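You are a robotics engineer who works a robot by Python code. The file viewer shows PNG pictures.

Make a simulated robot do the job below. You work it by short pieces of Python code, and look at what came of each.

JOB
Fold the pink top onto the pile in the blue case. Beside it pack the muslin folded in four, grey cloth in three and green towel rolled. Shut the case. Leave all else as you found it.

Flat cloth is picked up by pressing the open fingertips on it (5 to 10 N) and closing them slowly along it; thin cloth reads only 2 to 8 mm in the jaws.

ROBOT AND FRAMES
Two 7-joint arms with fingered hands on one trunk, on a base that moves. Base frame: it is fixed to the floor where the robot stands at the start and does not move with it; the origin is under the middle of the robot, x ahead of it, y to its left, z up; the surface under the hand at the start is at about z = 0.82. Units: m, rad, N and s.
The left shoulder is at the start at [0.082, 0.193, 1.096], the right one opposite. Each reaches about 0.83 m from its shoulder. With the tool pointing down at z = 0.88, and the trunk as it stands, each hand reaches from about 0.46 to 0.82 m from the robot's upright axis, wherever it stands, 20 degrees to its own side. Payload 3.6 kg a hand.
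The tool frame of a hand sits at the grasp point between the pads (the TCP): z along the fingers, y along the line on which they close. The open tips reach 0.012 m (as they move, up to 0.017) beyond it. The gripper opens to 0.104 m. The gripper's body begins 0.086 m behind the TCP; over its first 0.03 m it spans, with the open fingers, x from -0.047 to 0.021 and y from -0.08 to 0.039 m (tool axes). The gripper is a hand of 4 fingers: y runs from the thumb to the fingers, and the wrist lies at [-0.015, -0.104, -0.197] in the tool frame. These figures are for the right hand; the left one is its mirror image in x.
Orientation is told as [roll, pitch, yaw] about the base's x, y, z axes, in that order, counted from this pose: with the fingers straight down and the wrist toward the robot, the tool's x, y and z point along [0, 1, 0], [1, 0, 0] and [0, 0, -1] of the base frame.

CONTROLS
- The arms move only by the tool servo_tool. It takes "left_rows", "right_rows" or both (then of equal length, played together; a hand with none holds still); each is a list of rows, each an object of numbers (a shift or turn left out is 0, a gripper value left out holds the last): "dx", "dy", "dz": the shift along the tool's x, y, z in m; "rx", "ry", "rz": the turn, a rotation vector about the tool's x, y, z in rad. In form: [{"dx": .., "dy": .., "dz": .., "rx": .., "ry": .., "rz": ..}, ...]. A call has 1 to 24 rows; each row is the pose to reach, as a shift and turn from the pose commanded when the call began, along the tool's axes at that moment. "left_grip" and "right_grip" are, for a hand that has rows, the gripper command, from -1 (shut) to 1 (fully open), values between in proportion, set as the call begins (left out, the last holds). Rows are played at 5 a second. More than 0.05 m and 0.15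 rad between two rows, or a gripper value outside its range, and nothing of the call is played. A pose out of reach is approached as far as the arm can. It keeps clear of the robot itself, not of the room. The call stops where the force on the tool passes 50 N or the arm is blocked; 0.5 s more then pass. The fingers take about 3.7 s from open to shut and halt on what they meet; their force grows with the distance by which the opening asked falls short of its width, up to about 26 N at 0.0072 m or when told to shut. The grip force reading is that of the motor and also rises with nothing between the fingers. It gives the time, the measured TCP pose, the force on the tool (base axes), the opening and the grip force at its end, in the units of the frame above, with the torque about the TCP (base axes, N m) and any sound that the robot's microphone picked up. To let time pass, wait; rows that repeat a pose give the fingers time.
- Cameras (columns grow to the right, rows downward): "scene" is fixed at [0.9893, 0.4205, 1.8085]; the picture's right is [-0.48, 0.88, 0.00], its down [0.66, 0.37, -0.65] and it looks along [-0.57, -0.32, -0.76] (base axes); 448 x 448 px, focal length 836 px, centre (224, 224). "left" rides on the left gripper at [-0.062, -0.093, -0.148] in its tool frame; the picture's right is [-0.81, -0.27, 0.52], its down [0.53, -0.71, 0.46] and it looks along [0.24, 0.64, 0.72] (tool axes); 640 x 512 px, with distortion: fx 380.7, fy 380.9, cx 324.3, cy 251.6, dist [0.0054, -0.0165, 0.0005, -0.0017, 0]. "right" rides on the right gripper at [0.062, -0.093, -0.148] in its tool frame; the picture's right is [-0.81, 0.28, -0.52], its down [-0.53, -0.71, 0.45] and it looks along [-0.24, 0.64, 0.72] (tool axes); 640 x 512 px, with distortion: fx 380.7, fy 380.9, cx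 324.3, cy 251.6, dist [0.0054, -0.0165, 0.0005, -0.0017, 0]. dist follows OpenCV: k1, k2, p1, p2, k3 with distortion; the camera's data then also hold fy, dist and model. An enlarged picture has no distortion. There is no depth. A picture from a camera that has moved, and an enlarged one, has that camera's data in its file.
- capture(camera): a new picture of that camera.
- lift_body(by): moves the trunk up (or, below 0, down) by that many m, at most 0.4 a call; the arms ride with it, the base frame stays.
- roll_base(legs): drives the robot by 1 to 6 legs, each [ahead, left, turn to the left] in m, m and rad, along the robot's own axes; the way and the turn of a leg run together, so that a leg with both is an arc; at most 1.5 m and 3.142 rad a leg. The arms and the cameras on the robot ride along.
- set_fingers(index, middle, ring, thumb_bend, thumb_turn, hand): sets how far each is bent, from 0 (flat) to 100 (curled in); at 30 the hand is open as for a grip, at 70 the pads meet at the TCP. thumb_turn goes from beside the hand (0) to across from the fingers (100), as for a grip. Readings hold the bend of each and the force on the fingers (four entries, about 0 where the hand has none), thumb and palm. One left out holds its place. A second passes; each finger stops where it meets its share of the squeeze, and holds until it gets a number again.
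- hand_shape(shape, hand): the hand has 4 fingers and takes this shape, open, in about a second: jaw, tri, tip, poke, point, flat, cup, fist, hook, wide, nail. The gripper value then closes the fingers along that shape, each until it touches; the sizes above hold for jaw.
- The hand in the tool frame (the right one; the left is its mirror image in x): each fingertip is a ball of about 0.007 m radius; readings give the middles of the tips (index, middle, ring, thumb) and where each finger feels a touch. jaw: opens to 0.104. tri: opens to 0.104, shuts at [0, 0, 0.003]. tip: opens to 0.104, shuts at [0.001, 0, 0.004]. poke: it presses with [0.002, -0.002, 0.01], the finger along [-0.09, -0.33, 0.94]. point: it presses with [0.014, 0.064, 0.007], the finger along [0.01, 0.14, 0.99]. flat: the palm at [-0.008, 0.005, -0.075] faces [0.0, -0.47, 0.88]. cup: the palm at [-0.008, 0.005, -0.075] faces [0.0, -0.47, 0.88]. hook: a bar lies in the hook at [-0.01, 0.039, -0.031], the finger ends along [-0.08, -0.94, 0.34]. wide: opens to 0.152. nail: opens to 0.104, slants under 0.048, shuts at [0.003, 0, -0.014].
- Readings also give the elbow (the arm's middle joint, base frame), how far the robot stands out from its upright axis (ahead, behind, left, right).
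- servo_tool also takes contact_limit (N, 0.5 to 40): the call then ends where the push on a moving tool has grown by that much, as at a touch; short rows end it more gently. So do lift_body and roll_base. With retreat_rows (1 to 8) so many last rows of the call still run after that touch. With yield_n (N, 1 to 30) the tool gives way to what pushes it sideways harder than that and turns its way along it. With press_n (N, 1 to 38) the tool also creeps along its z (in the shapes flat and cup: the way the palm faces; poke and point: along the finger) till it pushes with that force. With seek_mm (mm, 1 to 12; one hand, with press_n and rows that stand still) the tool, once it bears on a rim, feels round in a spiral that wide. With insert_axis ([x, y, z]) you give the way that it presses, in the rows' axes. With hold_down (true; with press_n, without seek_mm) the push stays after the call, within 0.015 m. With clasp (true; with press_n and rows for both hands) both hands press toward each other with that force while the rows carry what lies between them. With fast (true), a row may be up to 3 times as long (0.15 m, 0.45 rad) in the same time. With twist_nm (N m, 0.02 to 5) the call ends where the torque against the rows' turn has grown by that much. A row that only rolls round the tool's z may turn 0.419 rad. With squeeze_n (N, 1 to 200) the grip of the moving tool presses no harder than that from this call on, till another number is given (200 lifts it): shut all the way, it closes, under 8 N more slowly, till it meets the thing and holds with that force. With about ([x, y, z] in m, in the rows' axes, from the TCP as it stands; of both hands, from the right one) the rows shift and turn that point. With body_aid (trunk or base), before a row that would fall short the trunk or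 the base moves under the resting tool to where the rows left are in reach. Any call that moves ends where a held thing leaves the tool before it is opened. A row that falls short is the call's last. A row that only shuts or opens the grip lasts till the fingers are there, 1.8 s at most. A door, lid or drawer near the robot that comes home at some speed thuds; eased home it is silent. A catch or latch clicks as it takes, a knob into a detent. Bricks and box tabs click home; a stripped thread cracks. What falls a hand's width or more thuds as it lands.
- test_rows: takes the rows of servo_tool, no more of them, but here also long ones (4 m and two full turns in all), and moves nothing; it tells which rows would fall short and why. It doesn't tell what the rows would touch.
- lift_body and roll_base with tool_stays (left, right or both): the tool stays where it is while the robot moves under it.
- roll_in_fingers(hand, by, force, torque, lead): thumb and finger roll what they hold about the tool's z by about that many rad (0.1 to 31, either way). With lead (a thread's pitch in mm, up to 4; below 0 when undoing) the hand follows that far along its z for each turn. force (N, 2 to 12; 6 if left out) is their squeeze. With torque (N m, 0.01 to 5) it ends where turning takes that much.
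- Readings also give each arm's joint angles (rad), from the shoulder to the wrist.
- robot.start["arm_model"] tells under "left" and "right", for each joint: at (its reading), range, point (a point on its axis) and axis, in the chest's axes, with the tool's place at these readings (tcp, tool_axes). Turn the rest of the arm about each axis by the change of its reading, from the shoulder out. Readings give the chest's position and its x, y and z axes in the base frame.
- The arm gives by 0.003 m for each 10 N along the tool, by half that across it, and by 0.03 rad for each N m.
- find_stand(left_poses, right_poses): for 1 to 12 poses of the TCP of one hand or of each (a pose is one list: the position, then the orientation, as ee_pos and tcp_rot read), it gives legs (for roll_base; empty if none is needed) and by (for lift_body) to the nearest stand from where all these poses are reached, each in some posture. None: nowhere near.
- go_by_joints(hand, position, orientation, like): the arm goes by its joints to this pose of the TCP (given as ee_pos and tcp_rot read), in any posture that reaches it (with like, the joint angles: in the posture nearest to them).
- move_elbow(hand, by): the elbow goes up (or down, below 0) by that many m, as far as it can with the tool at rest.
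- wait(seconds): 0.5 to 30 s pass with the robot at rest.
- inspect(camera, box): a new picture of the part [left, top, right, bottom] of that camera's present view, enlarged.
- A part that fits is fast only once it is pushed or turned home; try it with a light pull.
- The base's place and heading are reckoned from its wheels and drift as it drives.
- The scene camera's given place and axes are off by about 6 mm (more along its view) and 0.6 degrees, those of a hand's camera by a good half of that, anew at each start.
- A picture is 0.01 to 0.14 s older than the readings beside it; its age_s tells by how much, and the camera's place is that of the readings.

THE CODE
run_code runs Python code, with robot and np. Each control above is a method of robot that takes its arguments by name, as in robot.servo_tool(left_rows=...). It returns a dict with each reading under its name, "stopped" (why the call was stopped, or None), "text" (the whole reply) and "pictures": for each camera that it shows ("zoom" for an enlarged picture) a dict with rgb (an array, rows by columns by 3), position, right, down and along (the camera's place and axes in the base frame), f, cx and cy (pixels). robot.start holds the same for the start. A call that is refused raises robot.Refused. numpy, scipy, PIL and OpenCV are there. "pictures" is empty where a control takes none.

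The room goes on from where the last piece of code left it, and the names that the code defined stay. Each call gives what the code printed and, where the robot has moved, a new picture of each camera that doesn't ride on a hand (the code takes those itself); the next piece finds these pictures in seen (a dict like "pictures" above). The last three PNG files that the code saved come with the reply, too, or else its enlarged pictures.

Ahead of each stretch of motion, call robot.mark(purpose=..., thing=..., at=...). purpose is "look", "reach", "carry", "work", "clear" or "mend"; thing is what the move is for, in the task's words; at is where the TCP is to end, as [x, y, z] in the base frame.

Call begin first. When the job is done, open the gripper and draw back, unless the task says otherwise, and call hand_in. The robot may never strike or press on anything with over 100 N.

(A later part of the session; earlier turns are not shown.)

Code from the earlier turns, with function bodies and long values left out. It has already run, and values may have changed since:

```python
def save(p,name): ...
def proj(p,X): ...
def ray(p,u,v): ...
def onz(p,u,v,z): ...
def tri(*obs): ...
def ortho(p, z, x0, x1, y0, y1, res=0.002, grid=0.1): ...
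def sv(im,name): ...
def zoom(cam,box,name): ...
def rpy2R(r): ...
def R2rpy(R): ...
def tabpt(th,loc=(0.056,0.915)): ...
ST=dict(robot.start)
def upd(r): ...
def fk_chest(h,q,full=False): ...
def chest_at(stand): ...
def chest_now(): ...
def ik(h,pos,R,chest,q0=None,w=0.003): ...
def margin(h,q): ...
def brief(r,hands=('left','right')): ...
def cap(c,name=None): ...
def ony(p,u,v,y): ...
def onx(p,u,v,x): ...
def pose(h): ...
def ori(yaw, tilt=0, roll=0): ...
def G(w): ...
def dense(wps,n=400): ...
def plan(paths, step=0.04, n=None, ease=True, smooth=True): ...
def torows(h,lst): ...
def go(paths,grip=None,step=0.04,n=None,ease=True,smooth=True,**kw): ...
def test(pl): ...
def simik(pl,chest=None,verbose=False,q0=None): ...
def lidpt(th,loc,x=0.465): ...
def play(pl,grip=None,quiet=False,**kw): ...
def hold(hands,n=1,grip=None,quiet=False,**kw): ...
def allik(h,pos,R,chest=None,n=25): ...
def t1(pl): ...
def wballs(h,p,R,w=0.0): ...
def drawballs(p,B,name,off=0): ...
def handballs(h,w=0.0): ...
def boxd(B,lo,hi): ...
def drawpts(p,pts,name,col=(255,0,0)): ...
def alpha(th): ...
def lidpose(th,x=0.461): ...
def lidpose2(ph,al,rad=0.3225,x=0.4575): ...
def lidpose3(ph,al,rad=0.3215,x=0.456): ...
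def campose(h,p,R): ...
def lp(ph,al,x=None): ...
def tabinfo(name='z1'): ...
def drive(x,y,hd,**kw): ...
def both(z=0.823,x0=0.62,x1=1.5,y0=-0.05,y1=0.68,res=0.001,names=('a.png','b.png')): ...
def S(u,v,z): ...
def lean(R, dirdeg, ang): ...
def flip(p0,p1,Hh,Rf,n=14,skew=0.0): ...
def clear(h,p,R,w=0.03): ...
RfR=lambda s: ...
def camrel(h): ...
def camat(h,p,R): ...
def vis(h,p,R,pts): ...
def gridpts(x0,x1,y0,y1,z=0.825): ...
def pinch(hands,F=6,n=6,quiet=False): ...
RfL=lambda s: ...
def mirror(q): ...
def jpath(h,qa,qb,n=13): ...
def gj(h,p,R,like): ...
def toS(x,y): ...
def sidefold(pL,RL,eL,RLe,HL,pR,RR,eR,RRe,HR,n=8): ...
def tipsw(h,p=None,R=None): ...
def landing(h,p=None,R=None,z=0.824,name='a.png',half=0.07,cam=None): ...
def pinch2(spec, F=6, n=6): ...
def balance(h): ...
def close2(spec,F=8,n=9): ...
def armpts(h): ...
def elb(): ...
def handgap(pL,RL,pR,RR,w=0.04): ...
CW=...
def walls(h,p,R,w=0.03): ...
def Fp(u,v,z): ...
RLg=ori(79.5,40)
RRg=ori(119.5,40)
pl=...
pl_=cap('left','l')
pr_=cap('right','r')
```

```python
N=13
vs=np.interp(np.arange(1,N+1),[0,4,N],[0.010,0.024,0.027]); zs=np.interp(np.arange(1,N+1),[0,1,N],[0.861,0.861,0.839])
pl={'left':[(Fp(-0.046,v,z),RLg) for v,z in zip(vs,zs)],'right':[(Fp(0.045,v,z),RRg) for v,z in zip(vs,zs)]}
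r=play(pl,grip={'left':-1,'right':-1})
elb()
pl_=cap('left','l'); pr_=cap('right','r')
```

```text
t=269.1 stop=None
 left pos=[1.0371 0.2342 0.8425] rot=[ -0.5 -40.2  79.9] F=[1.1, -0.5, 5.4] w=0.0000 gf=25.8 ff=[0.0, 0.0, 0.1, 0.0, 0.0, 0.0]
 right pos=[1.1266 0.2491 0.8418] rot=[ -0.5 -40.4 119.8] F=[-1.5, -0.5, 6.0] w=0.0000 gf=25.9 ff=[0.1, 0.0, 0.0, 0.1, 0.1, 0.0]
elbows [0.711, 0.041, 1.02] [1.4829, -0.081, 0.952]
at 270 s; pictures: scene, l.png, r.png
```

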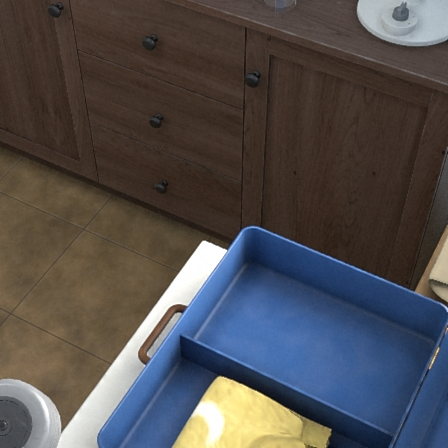

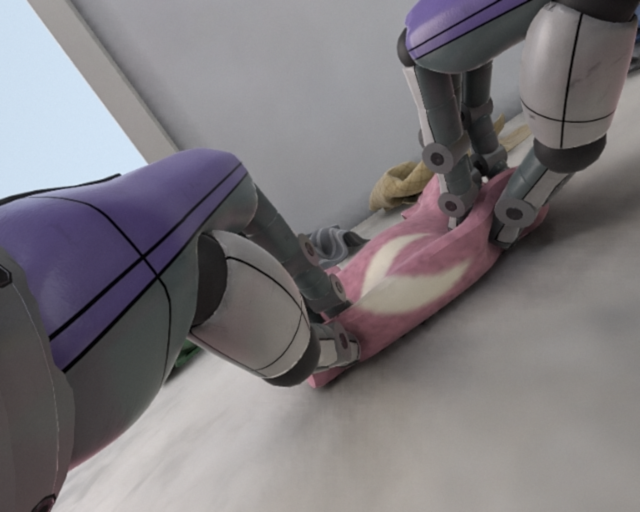

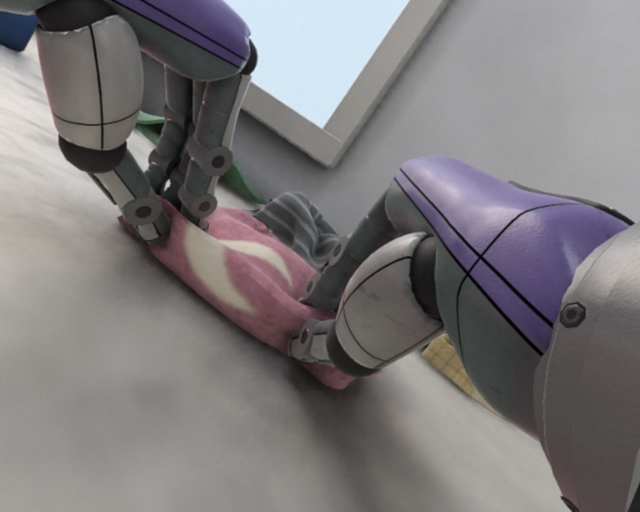

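```python
robot.mark(purpose='carry',thing='pink top',at=[0.507,0.16,0.89])
RLc=ori(70,30); RRc=ori(110,30)
cx=1.06
pl=plan({'left':[(Fp(-0.046,0.045,0.90),ori(79.5,37)),(Fp(-0.046,0.075,0.98),ori(77,33)),(np.array([cx-0.046,0.25,1.10]),RLc)],
         'right':[(Fp(0.046,0.045,0.90),ori(119.5,37)),(Fp(0.046,0.075,0.98),ori(117,33)),(np.array([cx+0.046,0.25,1.10]),RRc)]},step=0.028)
print(t1(pl)); simik(pl)
r=play(pl)
elb()
pl_=cap('left','l'); pr_=cap('right','r'); print(ST['stands out'])
```

```text
['every row is in reach']
left max err 0.000 at 4/11 q end [ 2.71  0.71 -1.61  2.01  1.01 -1.08  1.21] elbow [ 0.67 -0.02  1.18]
right max err 0.000 at 1/11 q end [ 2.48  0.82 -1.33  2.04  1.01 -1.17  1.01] elbow [ 1.44 -0.02  1.12]
t=272.4 stop=None
 left pos=[1.016  0.2516 1.097 ] rot=[  0.3 -29.7  69.7] F=[1.3, 0.2, -0.3] w=0.0000 gf=26.3 ff=[0.0, 0.1, 0.0, 0.0, 0.0, 0.0]
 right pos=[1.1072 0.2521 1.097 ] rot=[ -0.1 -29.6 110.1] F=[-0.5, 0.6, 0.4] w=0.0000 gf=26.0 ff=[0.1, 0.0, 0.0, 0.0, 0.1, 0.1]
elbows [0.667, -0.011, 1.167] [1.441, -0.02, 1.125]
[0.61, 0.29, 0.43, 0.47]
at 273 s; pictures: scene, l.png, r.png
```

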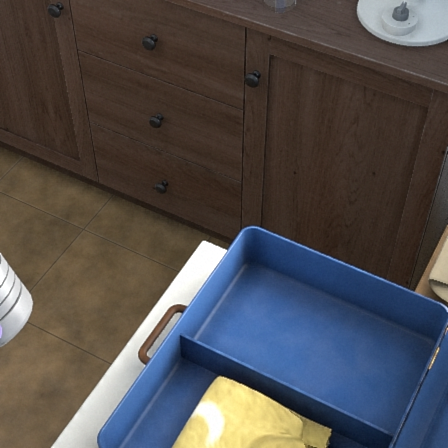

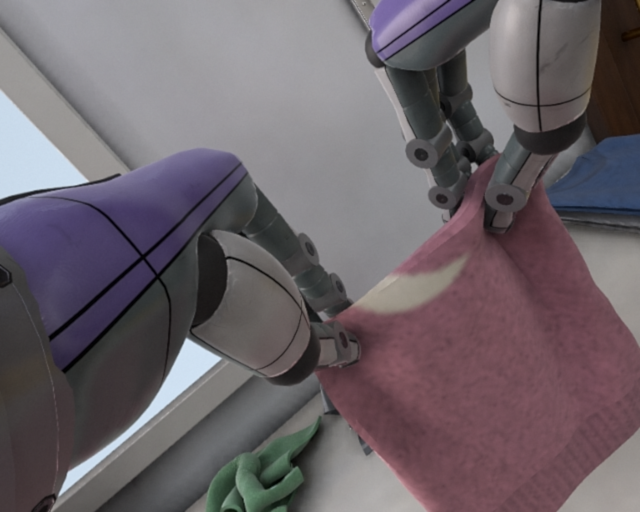

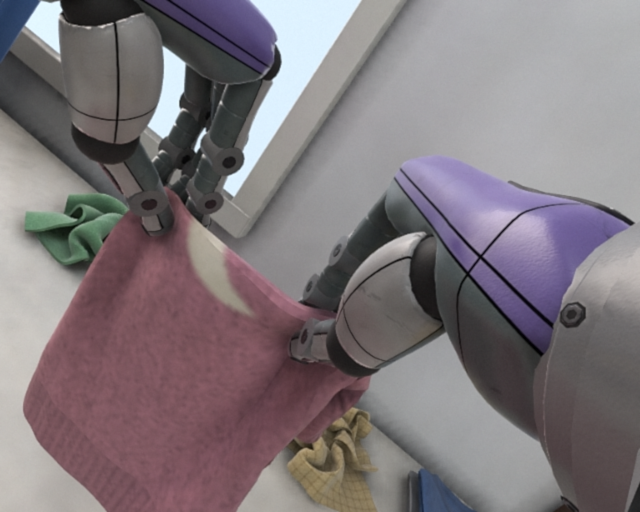

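```python
for y in [0.235,0.25,0.265]:
    print(y,'R',[np.round(ony(pr_,u,v,y),3) for u,v in [(24,412),(60,462),(103,508),(240,505),(370,385)]])
    print(y,'L',[np.round(ony(pl_,u,v,y),3) for u,v in [(638,345),(638,428),(565,505),(428,508)]])
print(np.round(pl_['position'],3),np.round(pr_['position'],3))
```

```text
0.235 R [array([1.006, 0.235, 0.934]), array([1.041, 0.235, 0.925]), array([1.078, 0.235, 0.922]), array([1.134, 0.235, 0.997]), array([1.138, 0.235, 1.098])]
0.235 L [array([1.144, 0.235, 0.965]), array([1.12 , 0.235, 0.913]), array([1.055, 0.235, 0.91 ]), array([0.995, 0.235, 0.986])]
0.25 R [array([0.996, 0.25 , 0.909]), array([1.035, 0.25 , 0.899]), array([1.076, 0.25 , 0.896]), array([1.137, 0.25 , 0.979]), array([1.142, 0.25 , 1.089])]
0.25 L [array([1.157, 0.25 , 0.944]), array([1.13 , 0.25 , 0.886]), array([1.058, 0.25 , 0.883]), array([0.992, 0.25 , 0.967])]
0.265 R [array([0.987, 0.265, 0.884]), array([1.029, 0.265, 0.873]), array([1.074, 0.265, 0.87 ]), array([1.14 , 0.265, 0.96 ]), array([1.145, 0.265, 1.081])]
0.265 L [array([1.169, 0.265, 0.922]), array([1.14 , 0.265, 0.859]), array([1.061, 0.265, 0.856]), array([0.989, 0.265, 0.947])]
[1.022 0.086 1.179] [1.101 0.087 1.179]
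at 273 s; pictures: none, as the robot has not moved
```

```python
robot.mark(purpose='carry',thing='pink top',at=[0.50,0.25,1.135])
r=go({'left':[(np.array([cx-0.046,0.25,1.137]),RLc)],'right':[(np.array([cx+0.046,0.25,1.137]),RRc)]},n=2)
r=drive(0.52,-0.329,90)
print(ST['robot x, y, heading']); elb()
pl_=cap('left','l'); pr_=cap('right','r')
```

```text
t=273.8 stop=None
 left pos=[1.0138 0.2499 1.1376] rot=[  0. -30.  70.] F=[1.1, 0.4, 0.3] w=0.0000 gf=25.4 ff=[0.1, 0.0, 0.0, 0.1, 0.0, 0.0]
 right pos=[1.1062 0.2504 1.1374] rot=[  0.  -30.  110.1] F=[-0.9, 0.3, 0.5] w=0.0000 gf=25.7 ff=[0.1, 0.0, 0.0, 0.0, 0.0, 0.0]
base [0.5307, -0.3226, 1.563] None {}
[0.5307, -0.3226, 1.563]
elbows [0.164, 0.001, 1.173] [0.926, -0.017, 1.143]
at 279 s; pictures: scene, l.png, r.png
```

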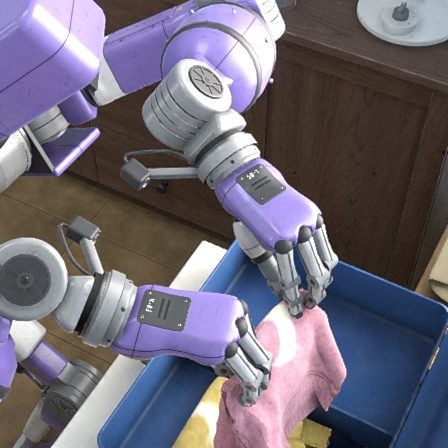

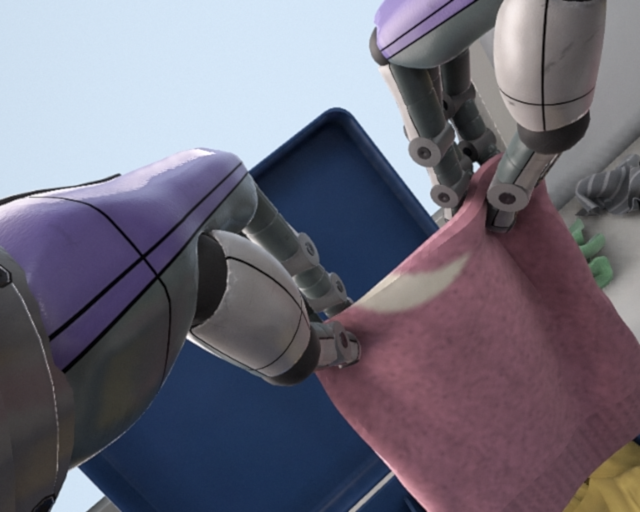

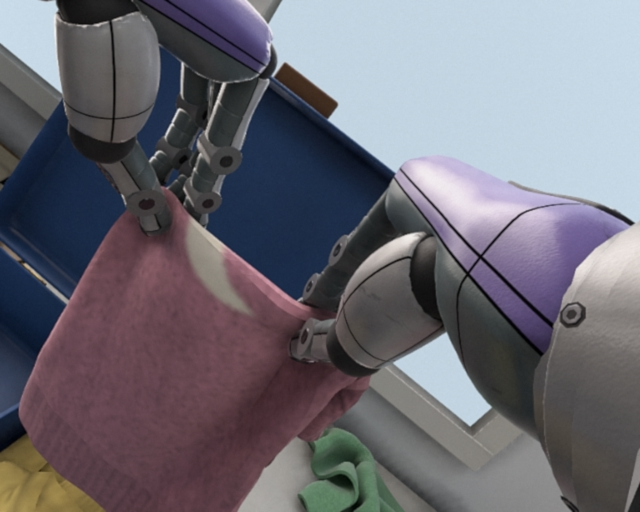

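```python
print(pose('left')[0],pose('right')[0])
for y in [0.40,0.42,0.44]:
    print(y,'lid corner',np.round(ony(pl_,338,106,y),3),'tab',np.round(ony(pr_,283,63,y),3),np.round(ony(pr_,338,103,y),3),'hingeL',np.round(ony(pr_,0,245,y-0.04),3))
print('divider',np.round(onz(pr_,0,425,0.9),3),np.round(onz(pr_,18,410,0.9),3))
ps=zoom('scene',[190,250,380,440],'s')
ps=ps if 'rgb' in ps else ps
from PIL import Image, ImageDraw
im=Image.fromarray(ps['rgb']); d=ImageDraw.Draw(im)
for h in ['left','right']:
    for X in tipsw(h):
        u,v=proj(ps,X)[:2]; d.ellipse([u-3,v-3,u+3,v+3],outline=(0,255,0))
im.save('s2.png')
sc=cap('scene')
sv(ortho(sc,0.904,0.2,0.75,0.0,0.45,res=0.0008,grid=0.05),'o.png')
```

```text
[0.5091 0.2573 1.1369] [0.6013 0.2569 1.1372]
0.4 lid corner [0.626 0.4   1.207] tab [0.45  0.4   1.219] [0.506 0.4   1.221] hingeL [0.323 0.36  0.93 ]
0.42 lid corner [0.633 0.42  1.206] tab [0.441 0.42  1.22 ] [0.5   0.42  1.221] hingeL [0.303 0.38  0.909]
0.44 lid corner [0.64  0.44  1.205] tab [0.431 0.44  1.22 ] [0.494 0.44  1.222] hingeL [0.282 0.4   0.888]
divider [0.47 0.27 0.9 ] [0.467 0.286 0.9  ]
at 280 s; pictures: s.png, s2.png, o.png
```

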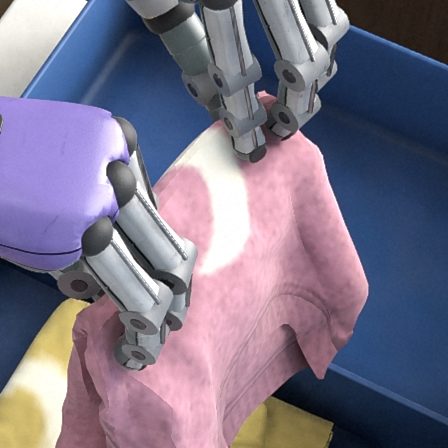

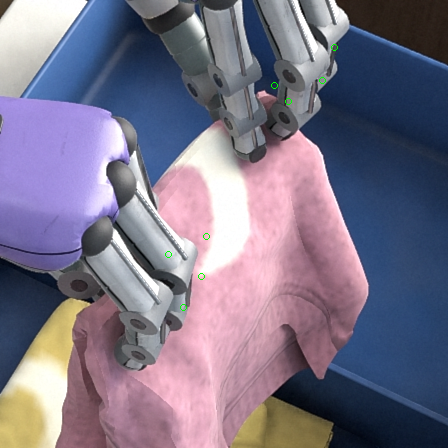

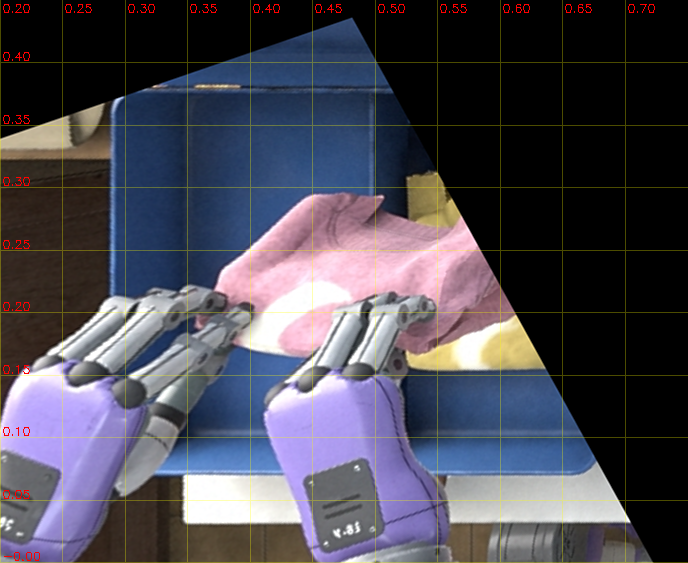

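```python
TL=tipsw('left'); TR=tipsw('right')
for X,(u,v) in [(TL[0],(254,151)),(TL[1],(285,128)),(TR[2],(134,358))]:
    Y=onz(ps,u,v,X[2]); print(np.round(X,3),np.round(Y,3),np.round(Y-X,3))
# lower the hands on the way: view of the bay comes on the way down
print(np.round(onz(pr_,0,447,0.865),3),np.round(onz(pr_,28,432,0.865),3))
```

```text
[0.518 0.26  1.135] [0.548 0.259 1.135] [ 0.03  -0.002  0.   ]
[0.5   0.268 1.133] [0.53  0.265 1.133] [ 0.03  -0.003  0.   ]
[0.628 0.267 1.137] [0.657 0.26  1.137] [ 0.029 -0.007  0.   ]
[0.473 0.279 0.865] [0.475 0.301 0.865]
at 280 s; pictures: none, as the robot has not moved
```

```python
xl,xr=0.490,0.582
robot.mark(purpose='carry',thing='pink top',at=[xl,0.17,0.905])
print(walls('left',[xl,0.168,0.905],ori(70,22),0.04),walls('right',[xr,0.168,0.905],ori(110,22),0.04))
print(walls('left',[xl,0.325,1.05],RLc,0.0),walls('right',[xr,0.325,1.05],RRc,0.0))
pl=plan({'left':[(np.array([xl,0.305,1.11]),RLc),(np.array([xl,0.322,1.06]),RLc)],'right':[(np.array([xr,0.305,1.11]),RRc),(np.array([xr,0.322,1.06]),RRc)]},step=0.02)
print(t1(pl))
r=play(pl); elb()
pl_=cap('left','l'); pr_=cap('right','r')
```

```text
{'L': 0.17, 'R': 0.131, 'F': 0.038, 'B': 0.159, 'D': 0.002, 'lid': 0.171} {'L': 0.29, 'R': 0.039, 'F': 0.038, 'B': 0.159, 'D': 0.094, 'lid': 0.171}
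{'L': 0.242, 'R': 0.198, 'F': 0.218, 'B': 0.14, 'D': 0.132, 'lid': 0.058} {'L': 0.333, 'R': 0.143, 'F': 0.218, 'B': 0.14, 'D': 0.173, 'lid': 0.058}
['every row is in reach']
t=282.3 stop=None
 left pos=[0.4907 0.3221 1.0597] rot=[  0.  -30.   69.9] F=[0.5, 0.2, 0.0] w=0.0000 gf=26.2 ff=[0.1, 0.1, 0.0, 0.1, 0.0, 0.0]
 right pos=[0.5819 0.3217 1.0601] rot=[  0.  -29.9 110. ] F=[-0.3, 0.1, 0.8] w=0.0000 gf=26.0 ff=[0.0, 0.1, 0.0, 0.0, 0.1, 0.0]
elbows [0.16, 0.017, 1.127] [0.905, 0.012, 1.106]
at 283 s; pictures: scene, l.png, r.png
```

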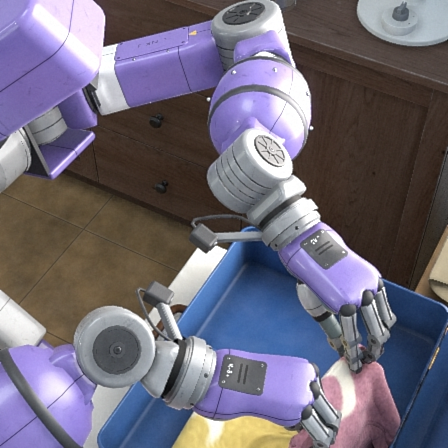

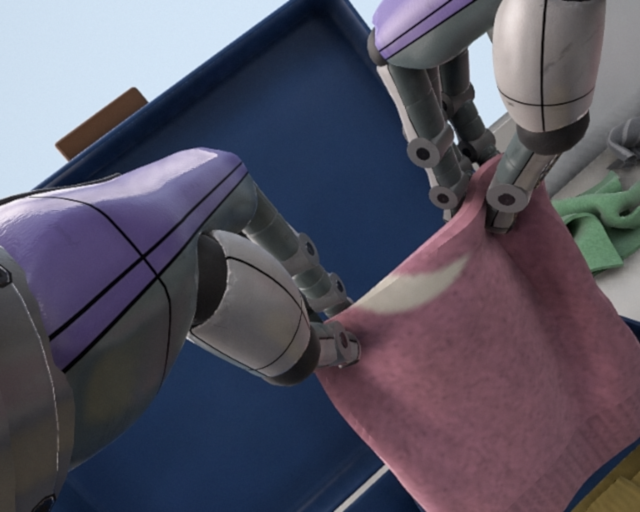

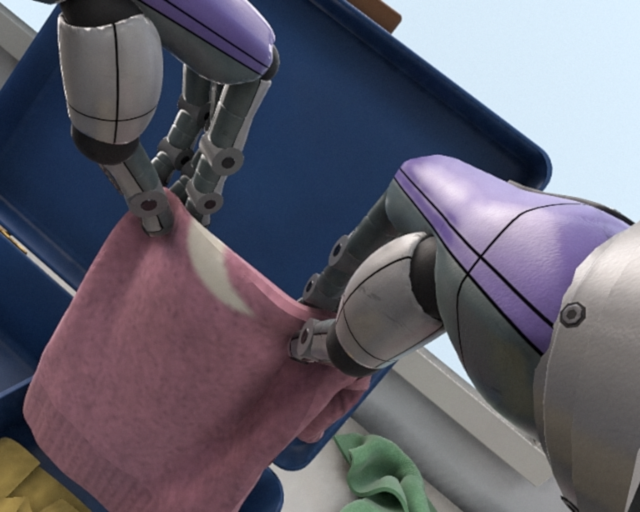

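```python
print('pile far edge R cam',[np.round(onz(pr_,u,v,0.858),3) for u,v in [(6,438),(40,465),(90,508)]])
print('pile far edge L cam',[np.round(onz(pl_,u,v,0.858),3) for u,v in [(580,508),(638,458)]])
for z in [0.865,0.88,0.895]:
    print(z,'hem R',[np.round(onz(pr_,u,v,z),3) for u,v in [(25,415),(45,455),(100,508)]],'hem L',[np.round(onz(pl_,u,v,z),3) for u,v in [(565,508),(638,430)]])
print('right wall',np.round(onz(pr_,280,500,0.904),3),np.round(onz(pr_,270,468,0.904),3))
a=zoom('right',[0,330,300,512],'a'); b=zoom('left',[440,300,640,512],'b'); c=zoom('scene',[250,300,448,448],'c')
```

```text
pile far edge R cam [array([0.474, 0.311, 0.858]), array([0.502, 0.314, 0.858]), array([0.544, 0.316, 0.858])]
pile far edge L cam [array([0.538, 0.307, 0.858]), array([0.586, 0.304, 0.858])]
0.865 hem R [array([0.47 , 0.324, 0.865]), array([0.501, 0.316, 0.865]), array([0.55 , 0.316, 0.865])] hem L [array([0.53 , 0.309, 0.865]), array([0.599, 0.311, 0.865])]
0.88 hem R [array([0.476, 0.315, 0.88 ]), array([0.505, 0.307, 0.88 ]), array([0.551, 0.307, 0.88 ])] hem L [array([0.528, 0.301, 0.88 ]), array([0.593, 0.303, 0.88 ])]
0.895 hem R [array([0.482, 0.306, 0.895]), array([0.509, 0.298, 0.895]), array([0.553, 0.299, 0.895])] hem L [array([0.527, 0.292, 0.895]), array([0.588, 0.294, 0.895])]
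right wall [0.642 0.375 0.904] [0.624 0.391 0.904]
at 285 s; pictures: a.png, b.png, c.png
```

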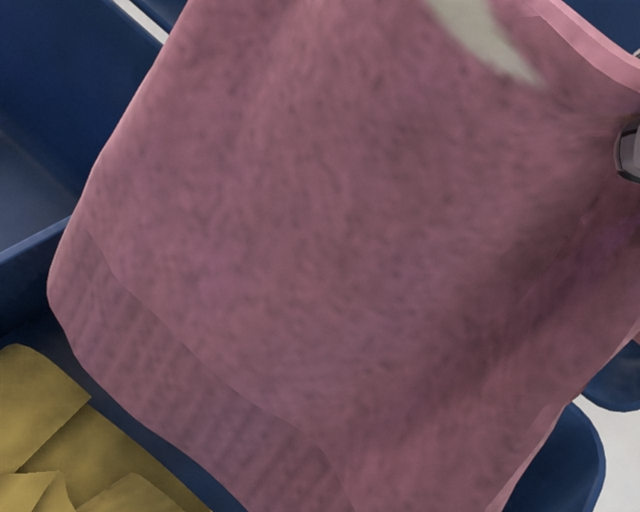

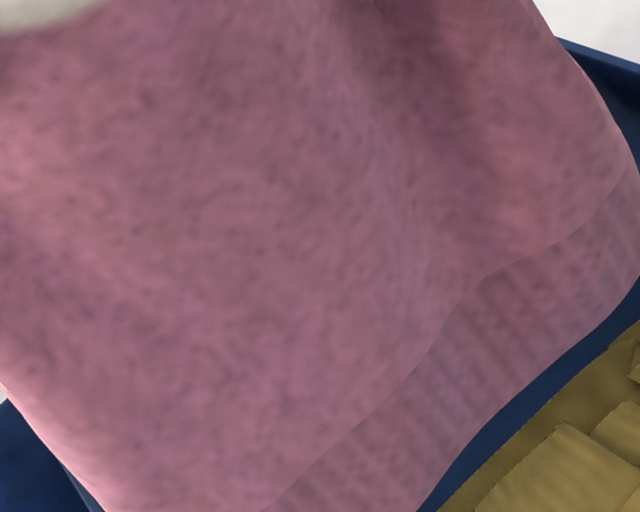

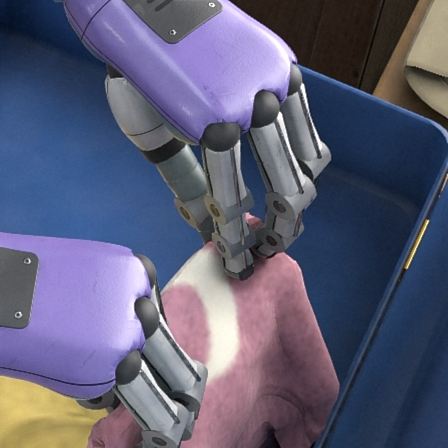

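```python
CW['D']=((0.453,0.07,0.8),(0.465,0.385,0.885))
wp=[(0.313,1.04,30),(0.302,1.015,30),(0.275,0.985,29),(0.225,0.94,26),(0.175,0.903,23)]
pl=plan({'left':[(np.array([xl+0.002,y,z]),ori(70,t)) for y,z,t in wp],'right':[(np.array([xr+0.002,y,z]),ori(110,t)) for y,z,t in wp]},step=0.02)
print(t1(pl)); simik(pl)
r=play(pl); elb()
pl_=cap('left','l'); pr_=cap('right','r')
```

```text
['every row is in reach']
left max err 0.000 at 1/12 q end [ 2.24  0.82 -1.66  2.44  0.52 -1.29  1.47] elbow [0.13 0.01 1.06]
right max err 0.000 at 1/12 q end [ 2.12  0.88 -1.53  2.44  0.53 -1.27  1.36] elbow [ 0.94 -0.02  1.04]
t=287.9 stop=None
 left pos=[0.4918 0.1746 0.9037] rot=[  0.1 -22.8  69.8] F=[1.4, 0.9, 0.8] w=0.0000 gf=26.3 ff=[0.0, 0.0, 0.0, 0.0, 0.0, 0.0]
 right pos=[0.5843 0.1754 0.9026] rot=[  0.1 -23.1 109.8] F=[-0.9, 1.4, 1.4] w=0.0000 gf=26.4 ff=[0.1, 0.0, 0.0, 0.0, 0.1, 0.0]
elbows [0.13, 0.005, 1.061] [0.945, -0.016, 1.033]
at 288 s; pictures: scene, l.png, r.png
```

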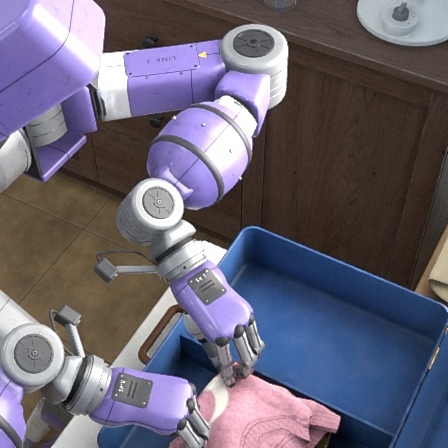

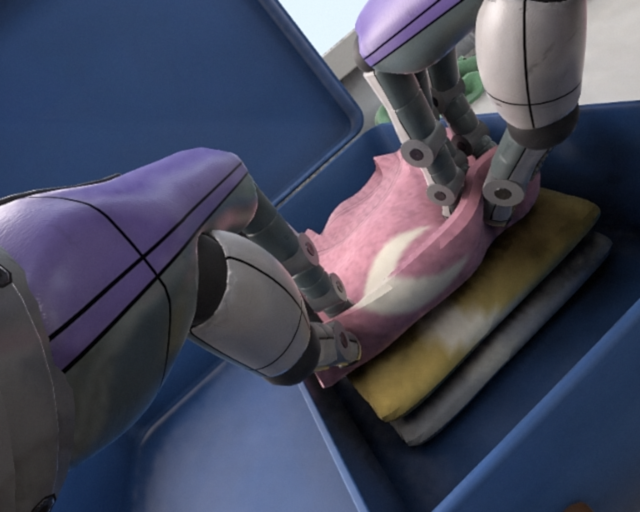

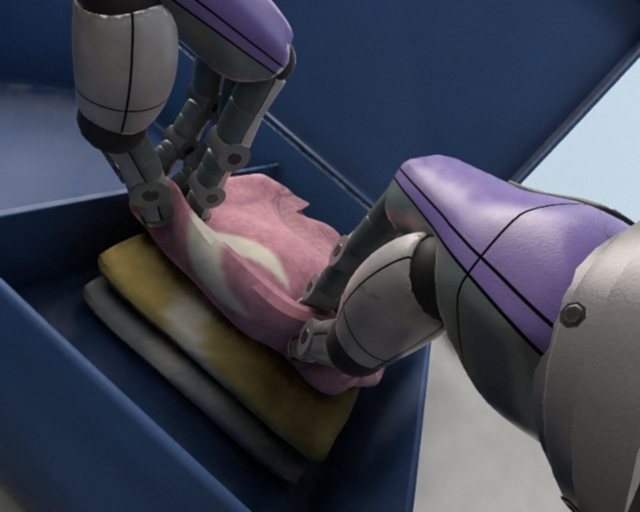

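```python
sc=cap('scene')
sv(ortho(sc,0.885,0.42,0.75,0.05,0.40,res=0.0006,grid=0.05),'o.png')
sv(ortho(pl_,0.885,0.40,0.72,0.05,0.40,res=0.0006,grid=0.05),'a.png')
sv(ortho(pr_,0.885,0.40,0.72,0.05,0.40,res=0.0006,grid=0.05),'b.png')
print('yellow front-left',tri((pl_,385,420),(pr_,99,262)))
print('yellow front-right',tri((pl_,598,215),(pr_,322,458)))
```

```text
yellow front-left (array([0.4823, 0.1523, 0.8564]), [array([-0.8, -1. ]), array([-1. ,  0.8])])
yellow front-right (array([0.6214, 0.1446, 0.8681]), [array([-4.6, -3.9]), array([-4.2,  4.9])])
at 291 s; pictures: o.png, a.png, b.png
```

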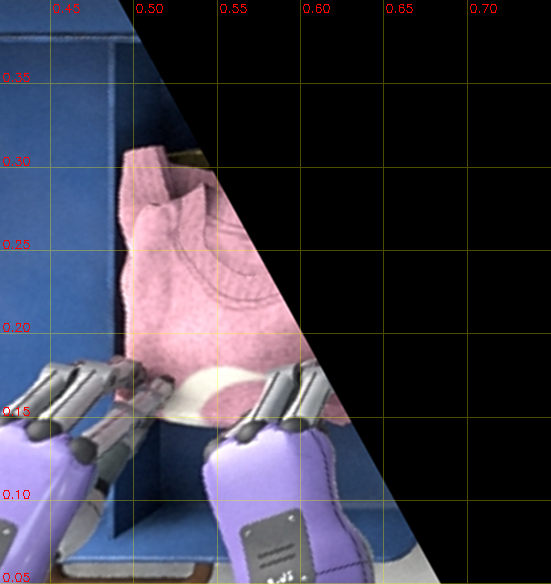

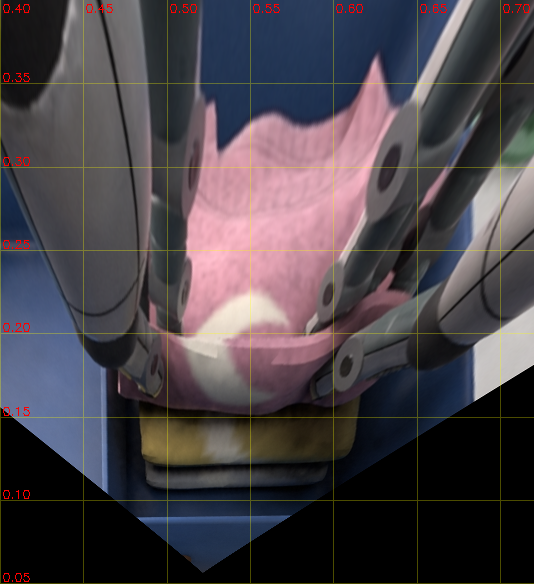

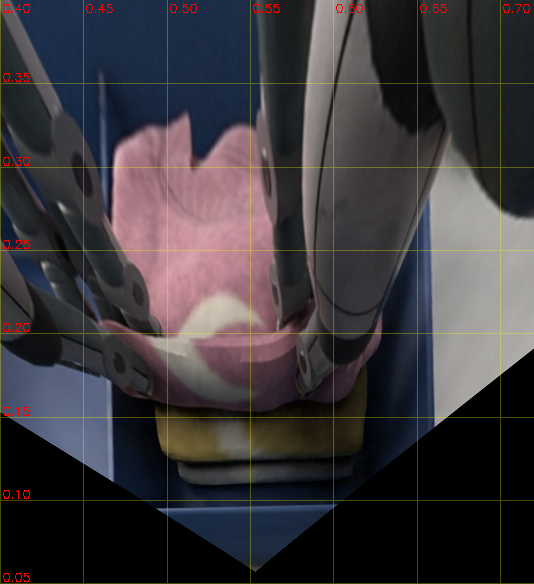

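```python
r=go({'left':[(np.array([0.498,0.170,0.895]),ori(70,20))],'right':[(np.array([0.590,0.170,0.895]),ori(110,20))]},n=2)
robot.mark(purpose='clear',thing='pink top',at=[0.45,0.13,1.0])
r=hold(['left','right'],5,grip={'left':G(0.036),'right':G(0.036)})
pl=plan({'left':[(np.array([0.492,0.155,0.93]),ori(70,20)),(np.array([0.47,0.14,1.0]),ori(62,5))],'right':[(np.array([0.596,0.155,0.93]),ori(110,20)),(np.array([0.64,0.14,1.0]),ori(118,5))]},step=0.025)
print(t1(pl))
r=play(pl); elb()
pl_=cap('left','l'); pr_=cap('right','r')
```

```text
t=294.6 stop=None
 left pos=[0.4975 0.171  0.8959] rot=[ -0.1 -20.4  70.4] F=[0.1, 0.9, 3.5] w=0.0000 gf=26.0 ff=[0.0, 0.0, 0.0, 0.1, 0.0, 0.1]
 right pos=[0.5896 0.1707 0.896 ] rot=[  0.  -20.1 110. ] F=[-2.6, 1.9, 2.7] w=0.0000 gf=25.4 ff=[0.1, 0.1, 0.0, 0.0, 0.1, 0.0]
t=296.4 stop=None
 left pos=[0.4981 0.1701 0.895 ] rot=[ -0.2 -20.2  70.4] F=[-0.1, 0.5, 0.6] w=0.0363 gf=0.1 ff=[0.1, 0.0, 0.1, 0.1, 0.1, 0.0]
 right pos=[0.5902 0.1705 0.8953] rot=[  0.  -20.  109.9] F=[0.3, 0.3, 1.1] w=0.0361 gf=0.1 ff=[0.1, 0.0, 0.0, 0.0, 0.0, 0.0]
['every row is in reach']
t=298.4 stop=None
 left pos=[0.4703 0.1396 0.9998] rot=[ 0.  -5.  62.1] F=[0.4, 0.6, 0.0] w=0.0365 gf=0.1 ff=[0.0, 0.0, 0.1, 0.0, 0.0, 0.0]
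 right pos=[0.6398 0.1396 1.0005] rot=[ -0.1  -5.1 118.1] F=[0.7, 0.5, 0.5] w=0.0361 gf=0.0 ff=[0.0, 0.1, 0.0, 0.0, 0.1, 0.0]
elbows [0.122, -0.018, 1.133] [0.971, -0.055, 1.105]
at 298 s; pictures: scene, l.png, r.png
```

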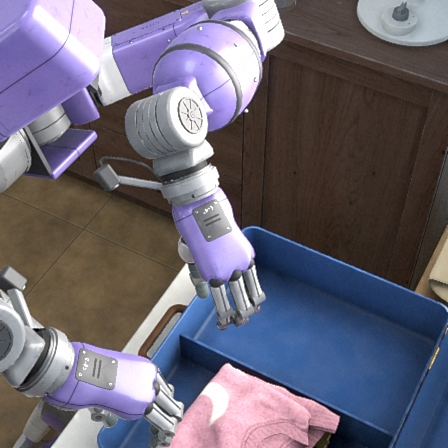

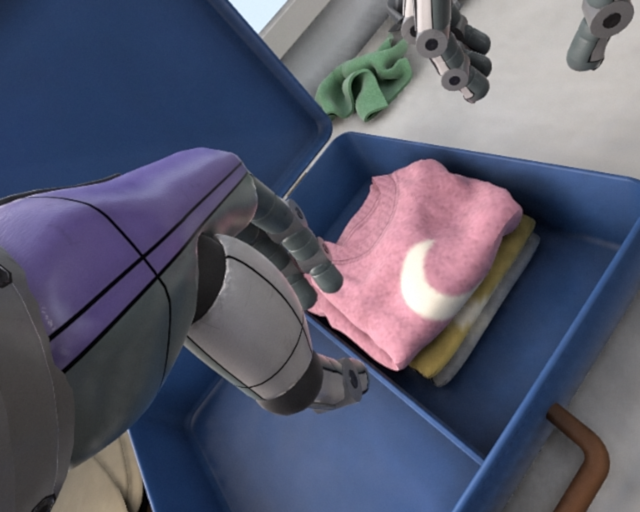

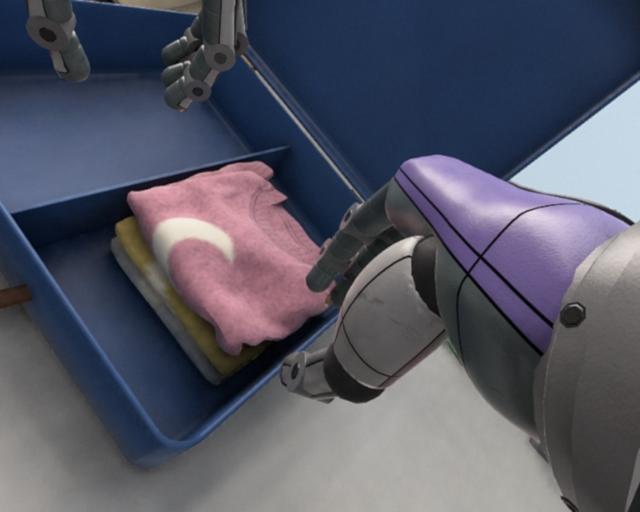

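```python
print('moon tip',tri((pl_,433,239),(pr_,232,263)))
print('collar pt',tri((pl_,371,178),(pr_,322,252)))
print('front-left',tri((pl_,397,369),(pr_,128,193)))
print('front-right',tri((pl_,522,212),(pr_,230,352)))
print('top right bump',tri((pl_,432,159),(pr_,325,300)))
sv(ortho(pl_,0.90,0.22,0.72,0.02,0.42,res=0.0007,grid=0.05),'a.png')
sv(ortho(pr_,0.90,0.22,0.72,0.02,0.42,res=0.0007,grid=0.05),'b.png')
print('divider front top',tri((pl_,482,462),(pr_,12,213)))
print('floor left-back corner',np.round(onz(pl_,192,425,0.826),3))
```

```text
moon tip (array([0.566 , 0.1841, 0.9091]), [array([0.3, 0.2]), array([ 0.3, -0.2])])
collar pt (array([0.5936, 0.267 , 0.918 ]), [array([4.1, 2.9]), array([ 3.9, -3.3])])
front-left (array([0.473 , 0.1606, 0.8852]), [array([-0.8, -0.7]), array([-0.9,  0.5])])
front-right (array([0.6184, 0.1493, 0.8923]), [array([-1.7, -1. ]), array([-1.7,  1.2])])
top right bump (array([0.6293, 0.2285, 0.9172]), [array([-0.5, -0.4]), array([-0.5,  0.4])])
divider front top (array([0.4612, 0.0884, 0.8751]), [array([-3.6, -3.1]), array([-4.2,  1.4])])
floor left-back corner [0.277 0.361 0.826]
at 298 s; pictures: a.png, b.png
```

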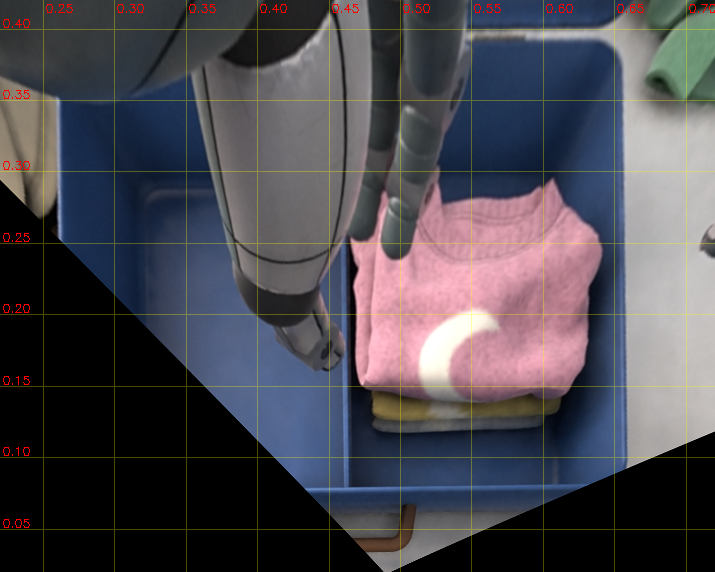

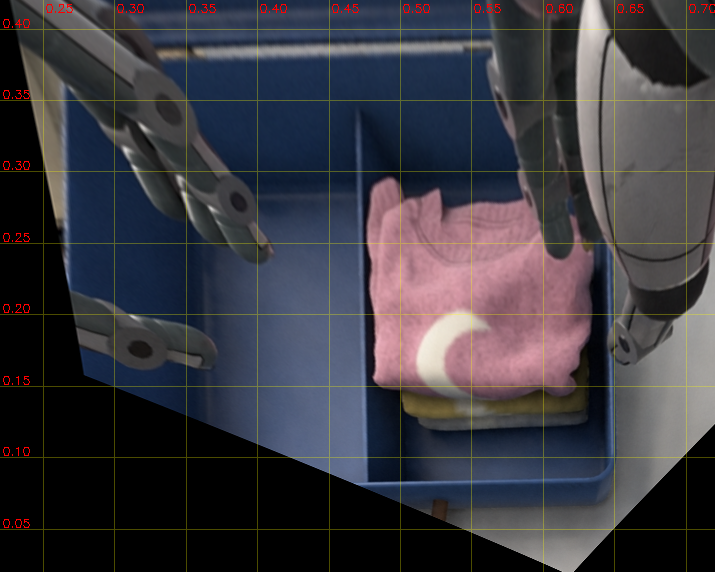

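```python
robot.mark(purpose='reach',thing='muslin',at=[1.2,0.16,1.0])
r=drive(1.10,-0.31,90)
print(ST['robot x, y, heading']); elb(); print(pose('left')[0],pose('right')[0])
pl_=cap('left','l'); pr_=cap('right','r')
```

```text
base [1.0855, -0.3187, 1.555] None {}
[1.0855, -0.3187, 1.555]
elbows [0.68, -0.013, 1.132] [1.529, -0.052, 1.105]
[1.0286 0.1438 0.9998] [1.1983 0.1427 0.9999]
at 304 s; pictures: scene, l.png, r.png
```

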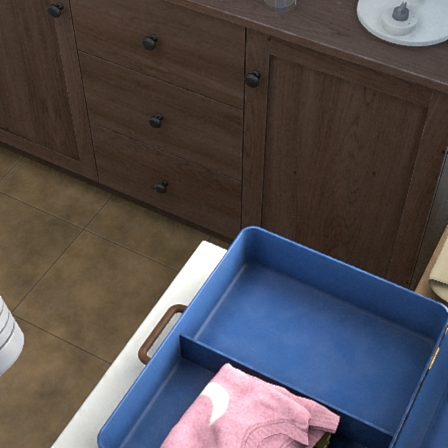

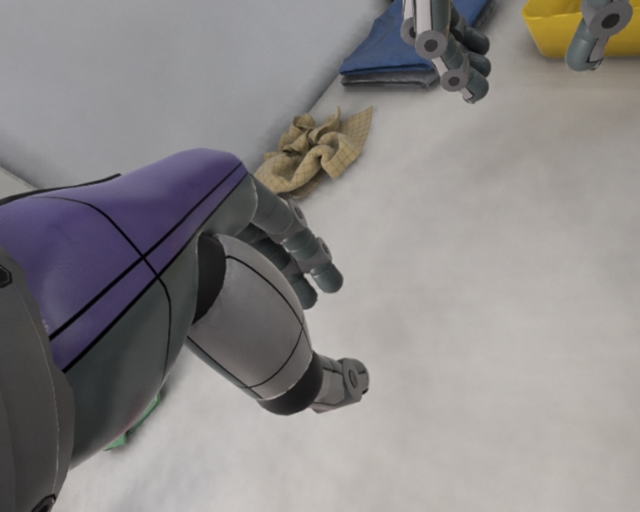

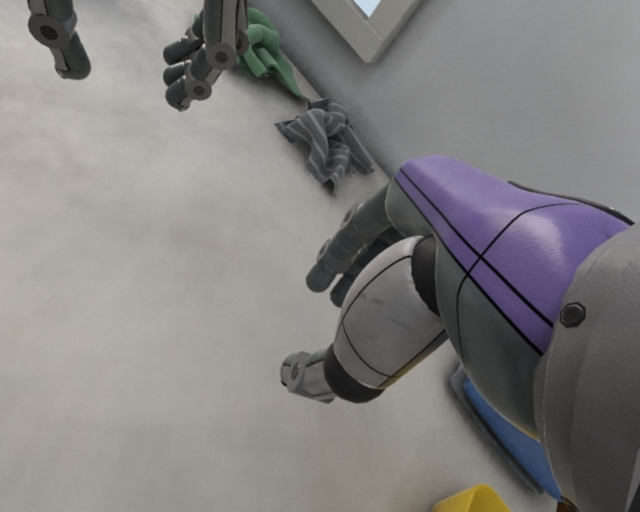

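```python
zm=zoom('left',[245,90,385,202],'a'); zg=zoom('right',[255,90,395,202],'b')
```

```text
at 304 s; pictures: a.png, b.png
```

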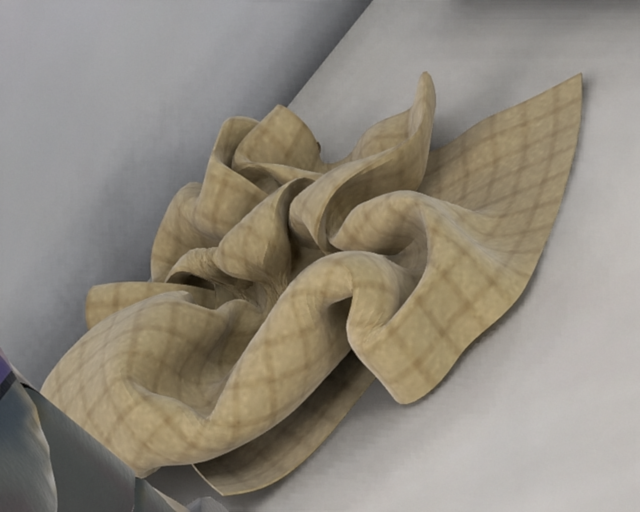

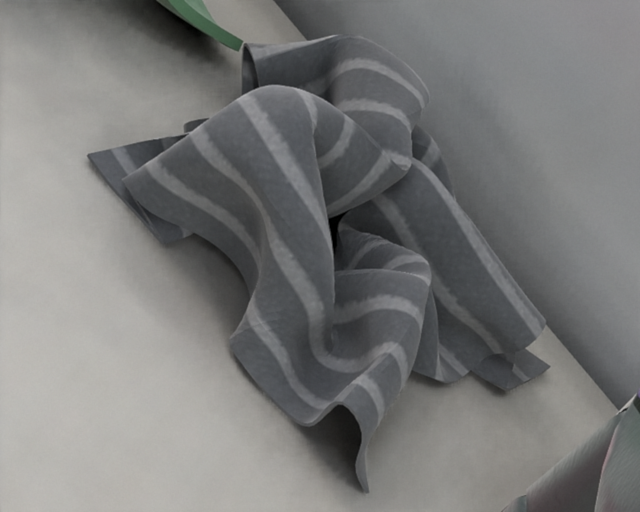

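```python
for nm,(u,v) in dict(A=(582,74),e1=(530,280),e2=(405,403),B=(222,494),e3=(300,465),e4=(372,378),Be=(193,465),Ae=(430,152),left=(45,390),back=(90,290)).items():
    print(nm,np.round(onz(zm,u,v,0.824),3))
for nm,(u,v) in dict(g1=(88,155),g2=(365,492),g3=(548,366),g4=(165,245),g5=(232,345)).items():
    print(nm,np.round(onz(zg,u,v,0.824),3))
sv(ortho(zm,0.826,1.08,1.40,0.40,0.70,res=0.0005,grid=0.05),'a.png')
print(ST['trunk travel left (down, up)'], ST['chest position'])
```

```text
A [1.326 0.484 0.824]
e1 [1.243 0.437 0.824]
e2 [1.19  0.449 0.824]
B [1.138 0.497 0.824]
e3 [1.158 0.472 0.824]
e4 [1.195 0.471 0.824]
Be [1.143 0.522 0.824]
Ae [1.285 0.528 0.824]
left [1.148 0.639 0.824]
back [1.195 0.664 0.824]
g1 [0.937 0.455 0.824]
g2 [1.079 0.459 0.824]
g3 [1.061 0.601 0.824]
g4 [0.975 0.457 0.824]
g5 [1.016 0.452 0.824]
[-0.277, 0.259] [1.0858, -0.246, 1.0604]
at 304 s; pictures: a.png
```

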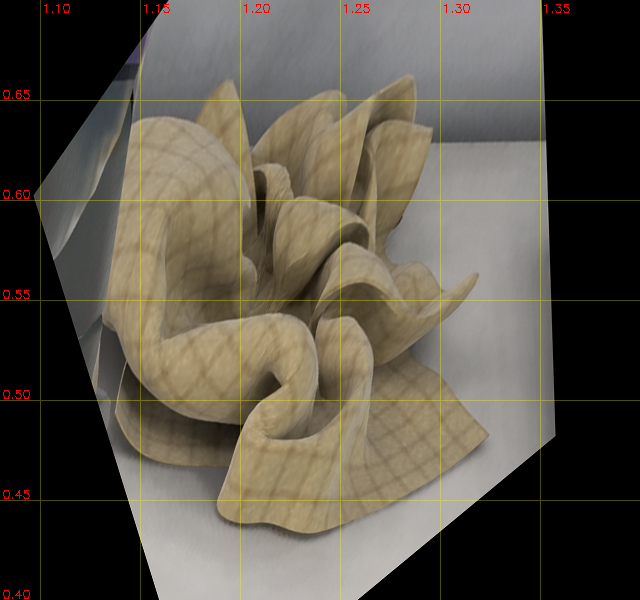

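```python
print(ST['stands out'], ST['chest axes'])
def rpy(R):
    from scipy.spatial.transform import Rotation as Ro
    R0=np.array([[0,1,0],[1,0,0],[0,0,-1.]]).T
    return Ro.from_matrix(R@R0.T).as_euler('xyz').tolist()
print(np.degrees(rpy(pose('left')[1])), np.degrees(ST['left_tcp_rot']))
for yw in [70,90,110,130,150]:
  for tl in [0,10]:
    pl=plan({'right':[(np.array([1.305,0.483,0.90]),ori(yw,tl)),(np.array([1.305,0.483,0.834]),ori(yw,tl))]},step=0.045)
    print(yw,tl,t1(pl))
r=robot.find_stand(right_poses=[[1.305,0.483,0.834]+rpy(ori(110,0))],left_poses=[[1.15,0.49,0.834]+rpy(ori(60,0))]); print(r['text'][:600])
```

```text
[0.53, 0.29, 0.48, 0.51] [[0.0125, 0.8152, -0.579], [-0.9999, 0.0153, -0.0001], [0.0088, 0.5789, 0.8153]]
[ 0.1146 -4.9847 61.4784] [ 0.1146 -4.9847 61.4784]
70 0 ['right hand would fall short: row 10, 11, 12 (row 10: the arm is stretched; short by 0.026 m and 0.122 rad; the last pose is in reach with the trunk moved by -0.05 m; with body_aid the robot looks for a place from which the rows are in reach)']
70 10 ['every row is in reach']
90 0 ['right hand would fall short: row 9, 10, 11 (row 9: the arm is stretched; short by 0.023 m and 0.052 rad; the last pose is in reach with the trunk moved by -0.05 m; with body_aid the robot looks for a place from which the rows are in reach)']
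90 10 ['every row is in reach']
110 0 ['right hand would fall short: row 8, 9, 10, 11 (row 8: the arm is stretched; short by 0.007 m and 0.0 rad; the last pose is in reach with the trunk moved by -0.15 m; with body_aid the robot looks for a place from which the rows are in reach)']
110 10 ['every row is in reach']
130 0 ['right hand would fall short: row 8, 9, 10, 11 (row 8: the arm is stretched; short by 0.028 m and 0.017 rad; no clear posture reaches the last pose from here; it does with the base 0.1 m ahead and 0.0 to the left; with body_aid the robot looks for a place from which the rows are in reach)']
130 10 ['right hand would fall short: row 8, 9, 10, 11 (row 8: the arm is stretched; short by 0.009 m and 0.0 rad; the last pose is in reach with the trunk moved by -0.2 m; with body_aid the robot looks for a place from which the rows are in reach)']
150 0 ['right hand would fall short: row 7, 8, 9, 10, 11 (row 7: the arm is stretched; short by 0.005 m and 0.0 rad; no clear posture reaches the last pose from here; it does with the base 0.2 m ahead and 0.0 to the left; with body_aid the robot looks for a place from which the rows are in reach)']
150 10 ['right hand would fall short: row 8, 9, 10, 11 (row 8: the arm is stretched; short by 0.039 m and 0.087 rad; no clear posture reaches the last pose from here; it does with the base 0.1 m ahead and 0.0 to the left and the trunk moved by -0.15; with body_aid the robot looks for a place from which the rows are in reach)']
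legs: [[0.15, -0.075, 0.0]]
by: -0.1
at 304 s; pictures: scene
```

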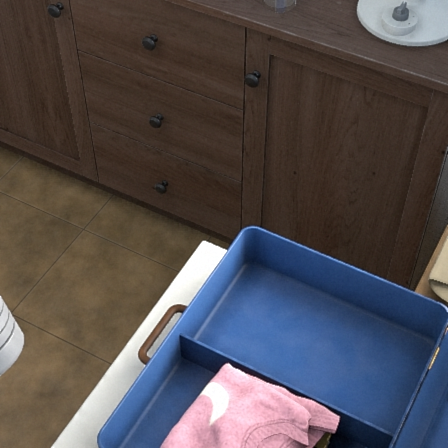

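```python
robot.mark(purpose='reach',thing='muslin',at=[1.305,0.483,0.835])
r=drive(1.10,-0.25,90,contact_limit=15)
print(ST['robot x, y, heading'], r['text'][:300])
pl=plan({'left':[(np.array([1.09,0.41,0.93]),ori(58,0))],'right':[(np.array([1.315,0.43,0.93]),ori(112,0))]},step=0.04)
print(t1(pl)); simik(pl)
```

```text
base [1.098, -0.2553, 1.573] None {}
[1.098, -0.2553, 1.573] t: 306.3
left_ee_pos: [1.0347, 0.2074, 0.9998]
left_tcp_rot: [0.002, -0.086, 1.091]
left_force: [0.0, 0.0, 0.1]
left_ft_torque: [0.0, 0.01, 0.01]
left_gripper_width: 0.0365
left_gripper_force: 0.0
left_shape: jaw
left_bend: [56.0, 56.0, 56.0, 56.0, 100.0]
left_finger forces: [0.0, 0.0, 0.0, 0.0, 0.1
['every row is in reach']
left max err 0.000 at 6/8 q end [ 2.33  0.39 -1.54  1.29  1.43 -1.08  0.4 ] elbow [0.81 0.13 1.09]
right max err 0.000 at 6/8 q end [ 2.26  0.76 -1.43  1.29  1.47 -1.13  0.16] elbow [1.49 0.08 1.07]
at 306 s; pictures: scene
```

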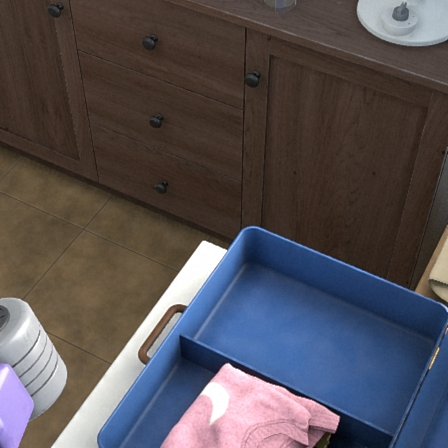

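```python
pl=plan({'left':[(np.array([1.09,0.45,0.93]),ori(58,0))],'right':[(np.array([1.315,0.46,0.93]),ori(112,0))]},step=0.04)
print(t1(pl))
r=play(pl,grip={'left':G(0.04),'right':G(0.04)}); elb()
pl_=cap('left','l'); pr_=cap('right','r')
```

```text
['every row is in reach']
t=308.3 stop=None
 left pos=[1.0907 0.4502 0.9296] rot=[-0.1  0.1 58. ] F=[0.4, 0.1, 0.0] w=0.0396 gf=0.0 ff=[0.0, 0.1, 0.0, 0.0, 0.1, 0.1]
 right pos=[1.3153 0.4593 0.9294] rot=[  0.    0.2 112. ] F=[0.4, 0.4, 0.6] w=0.0392 gf=0.0 ff=[0.1, 0.0, 0.0, 0.0, 0.0, 0.1]
elbows [0.85, 0.141, 1.084] [1.458, 0.1, 1.069]
at 308 s; pictures: scene, l.png, r.png
```

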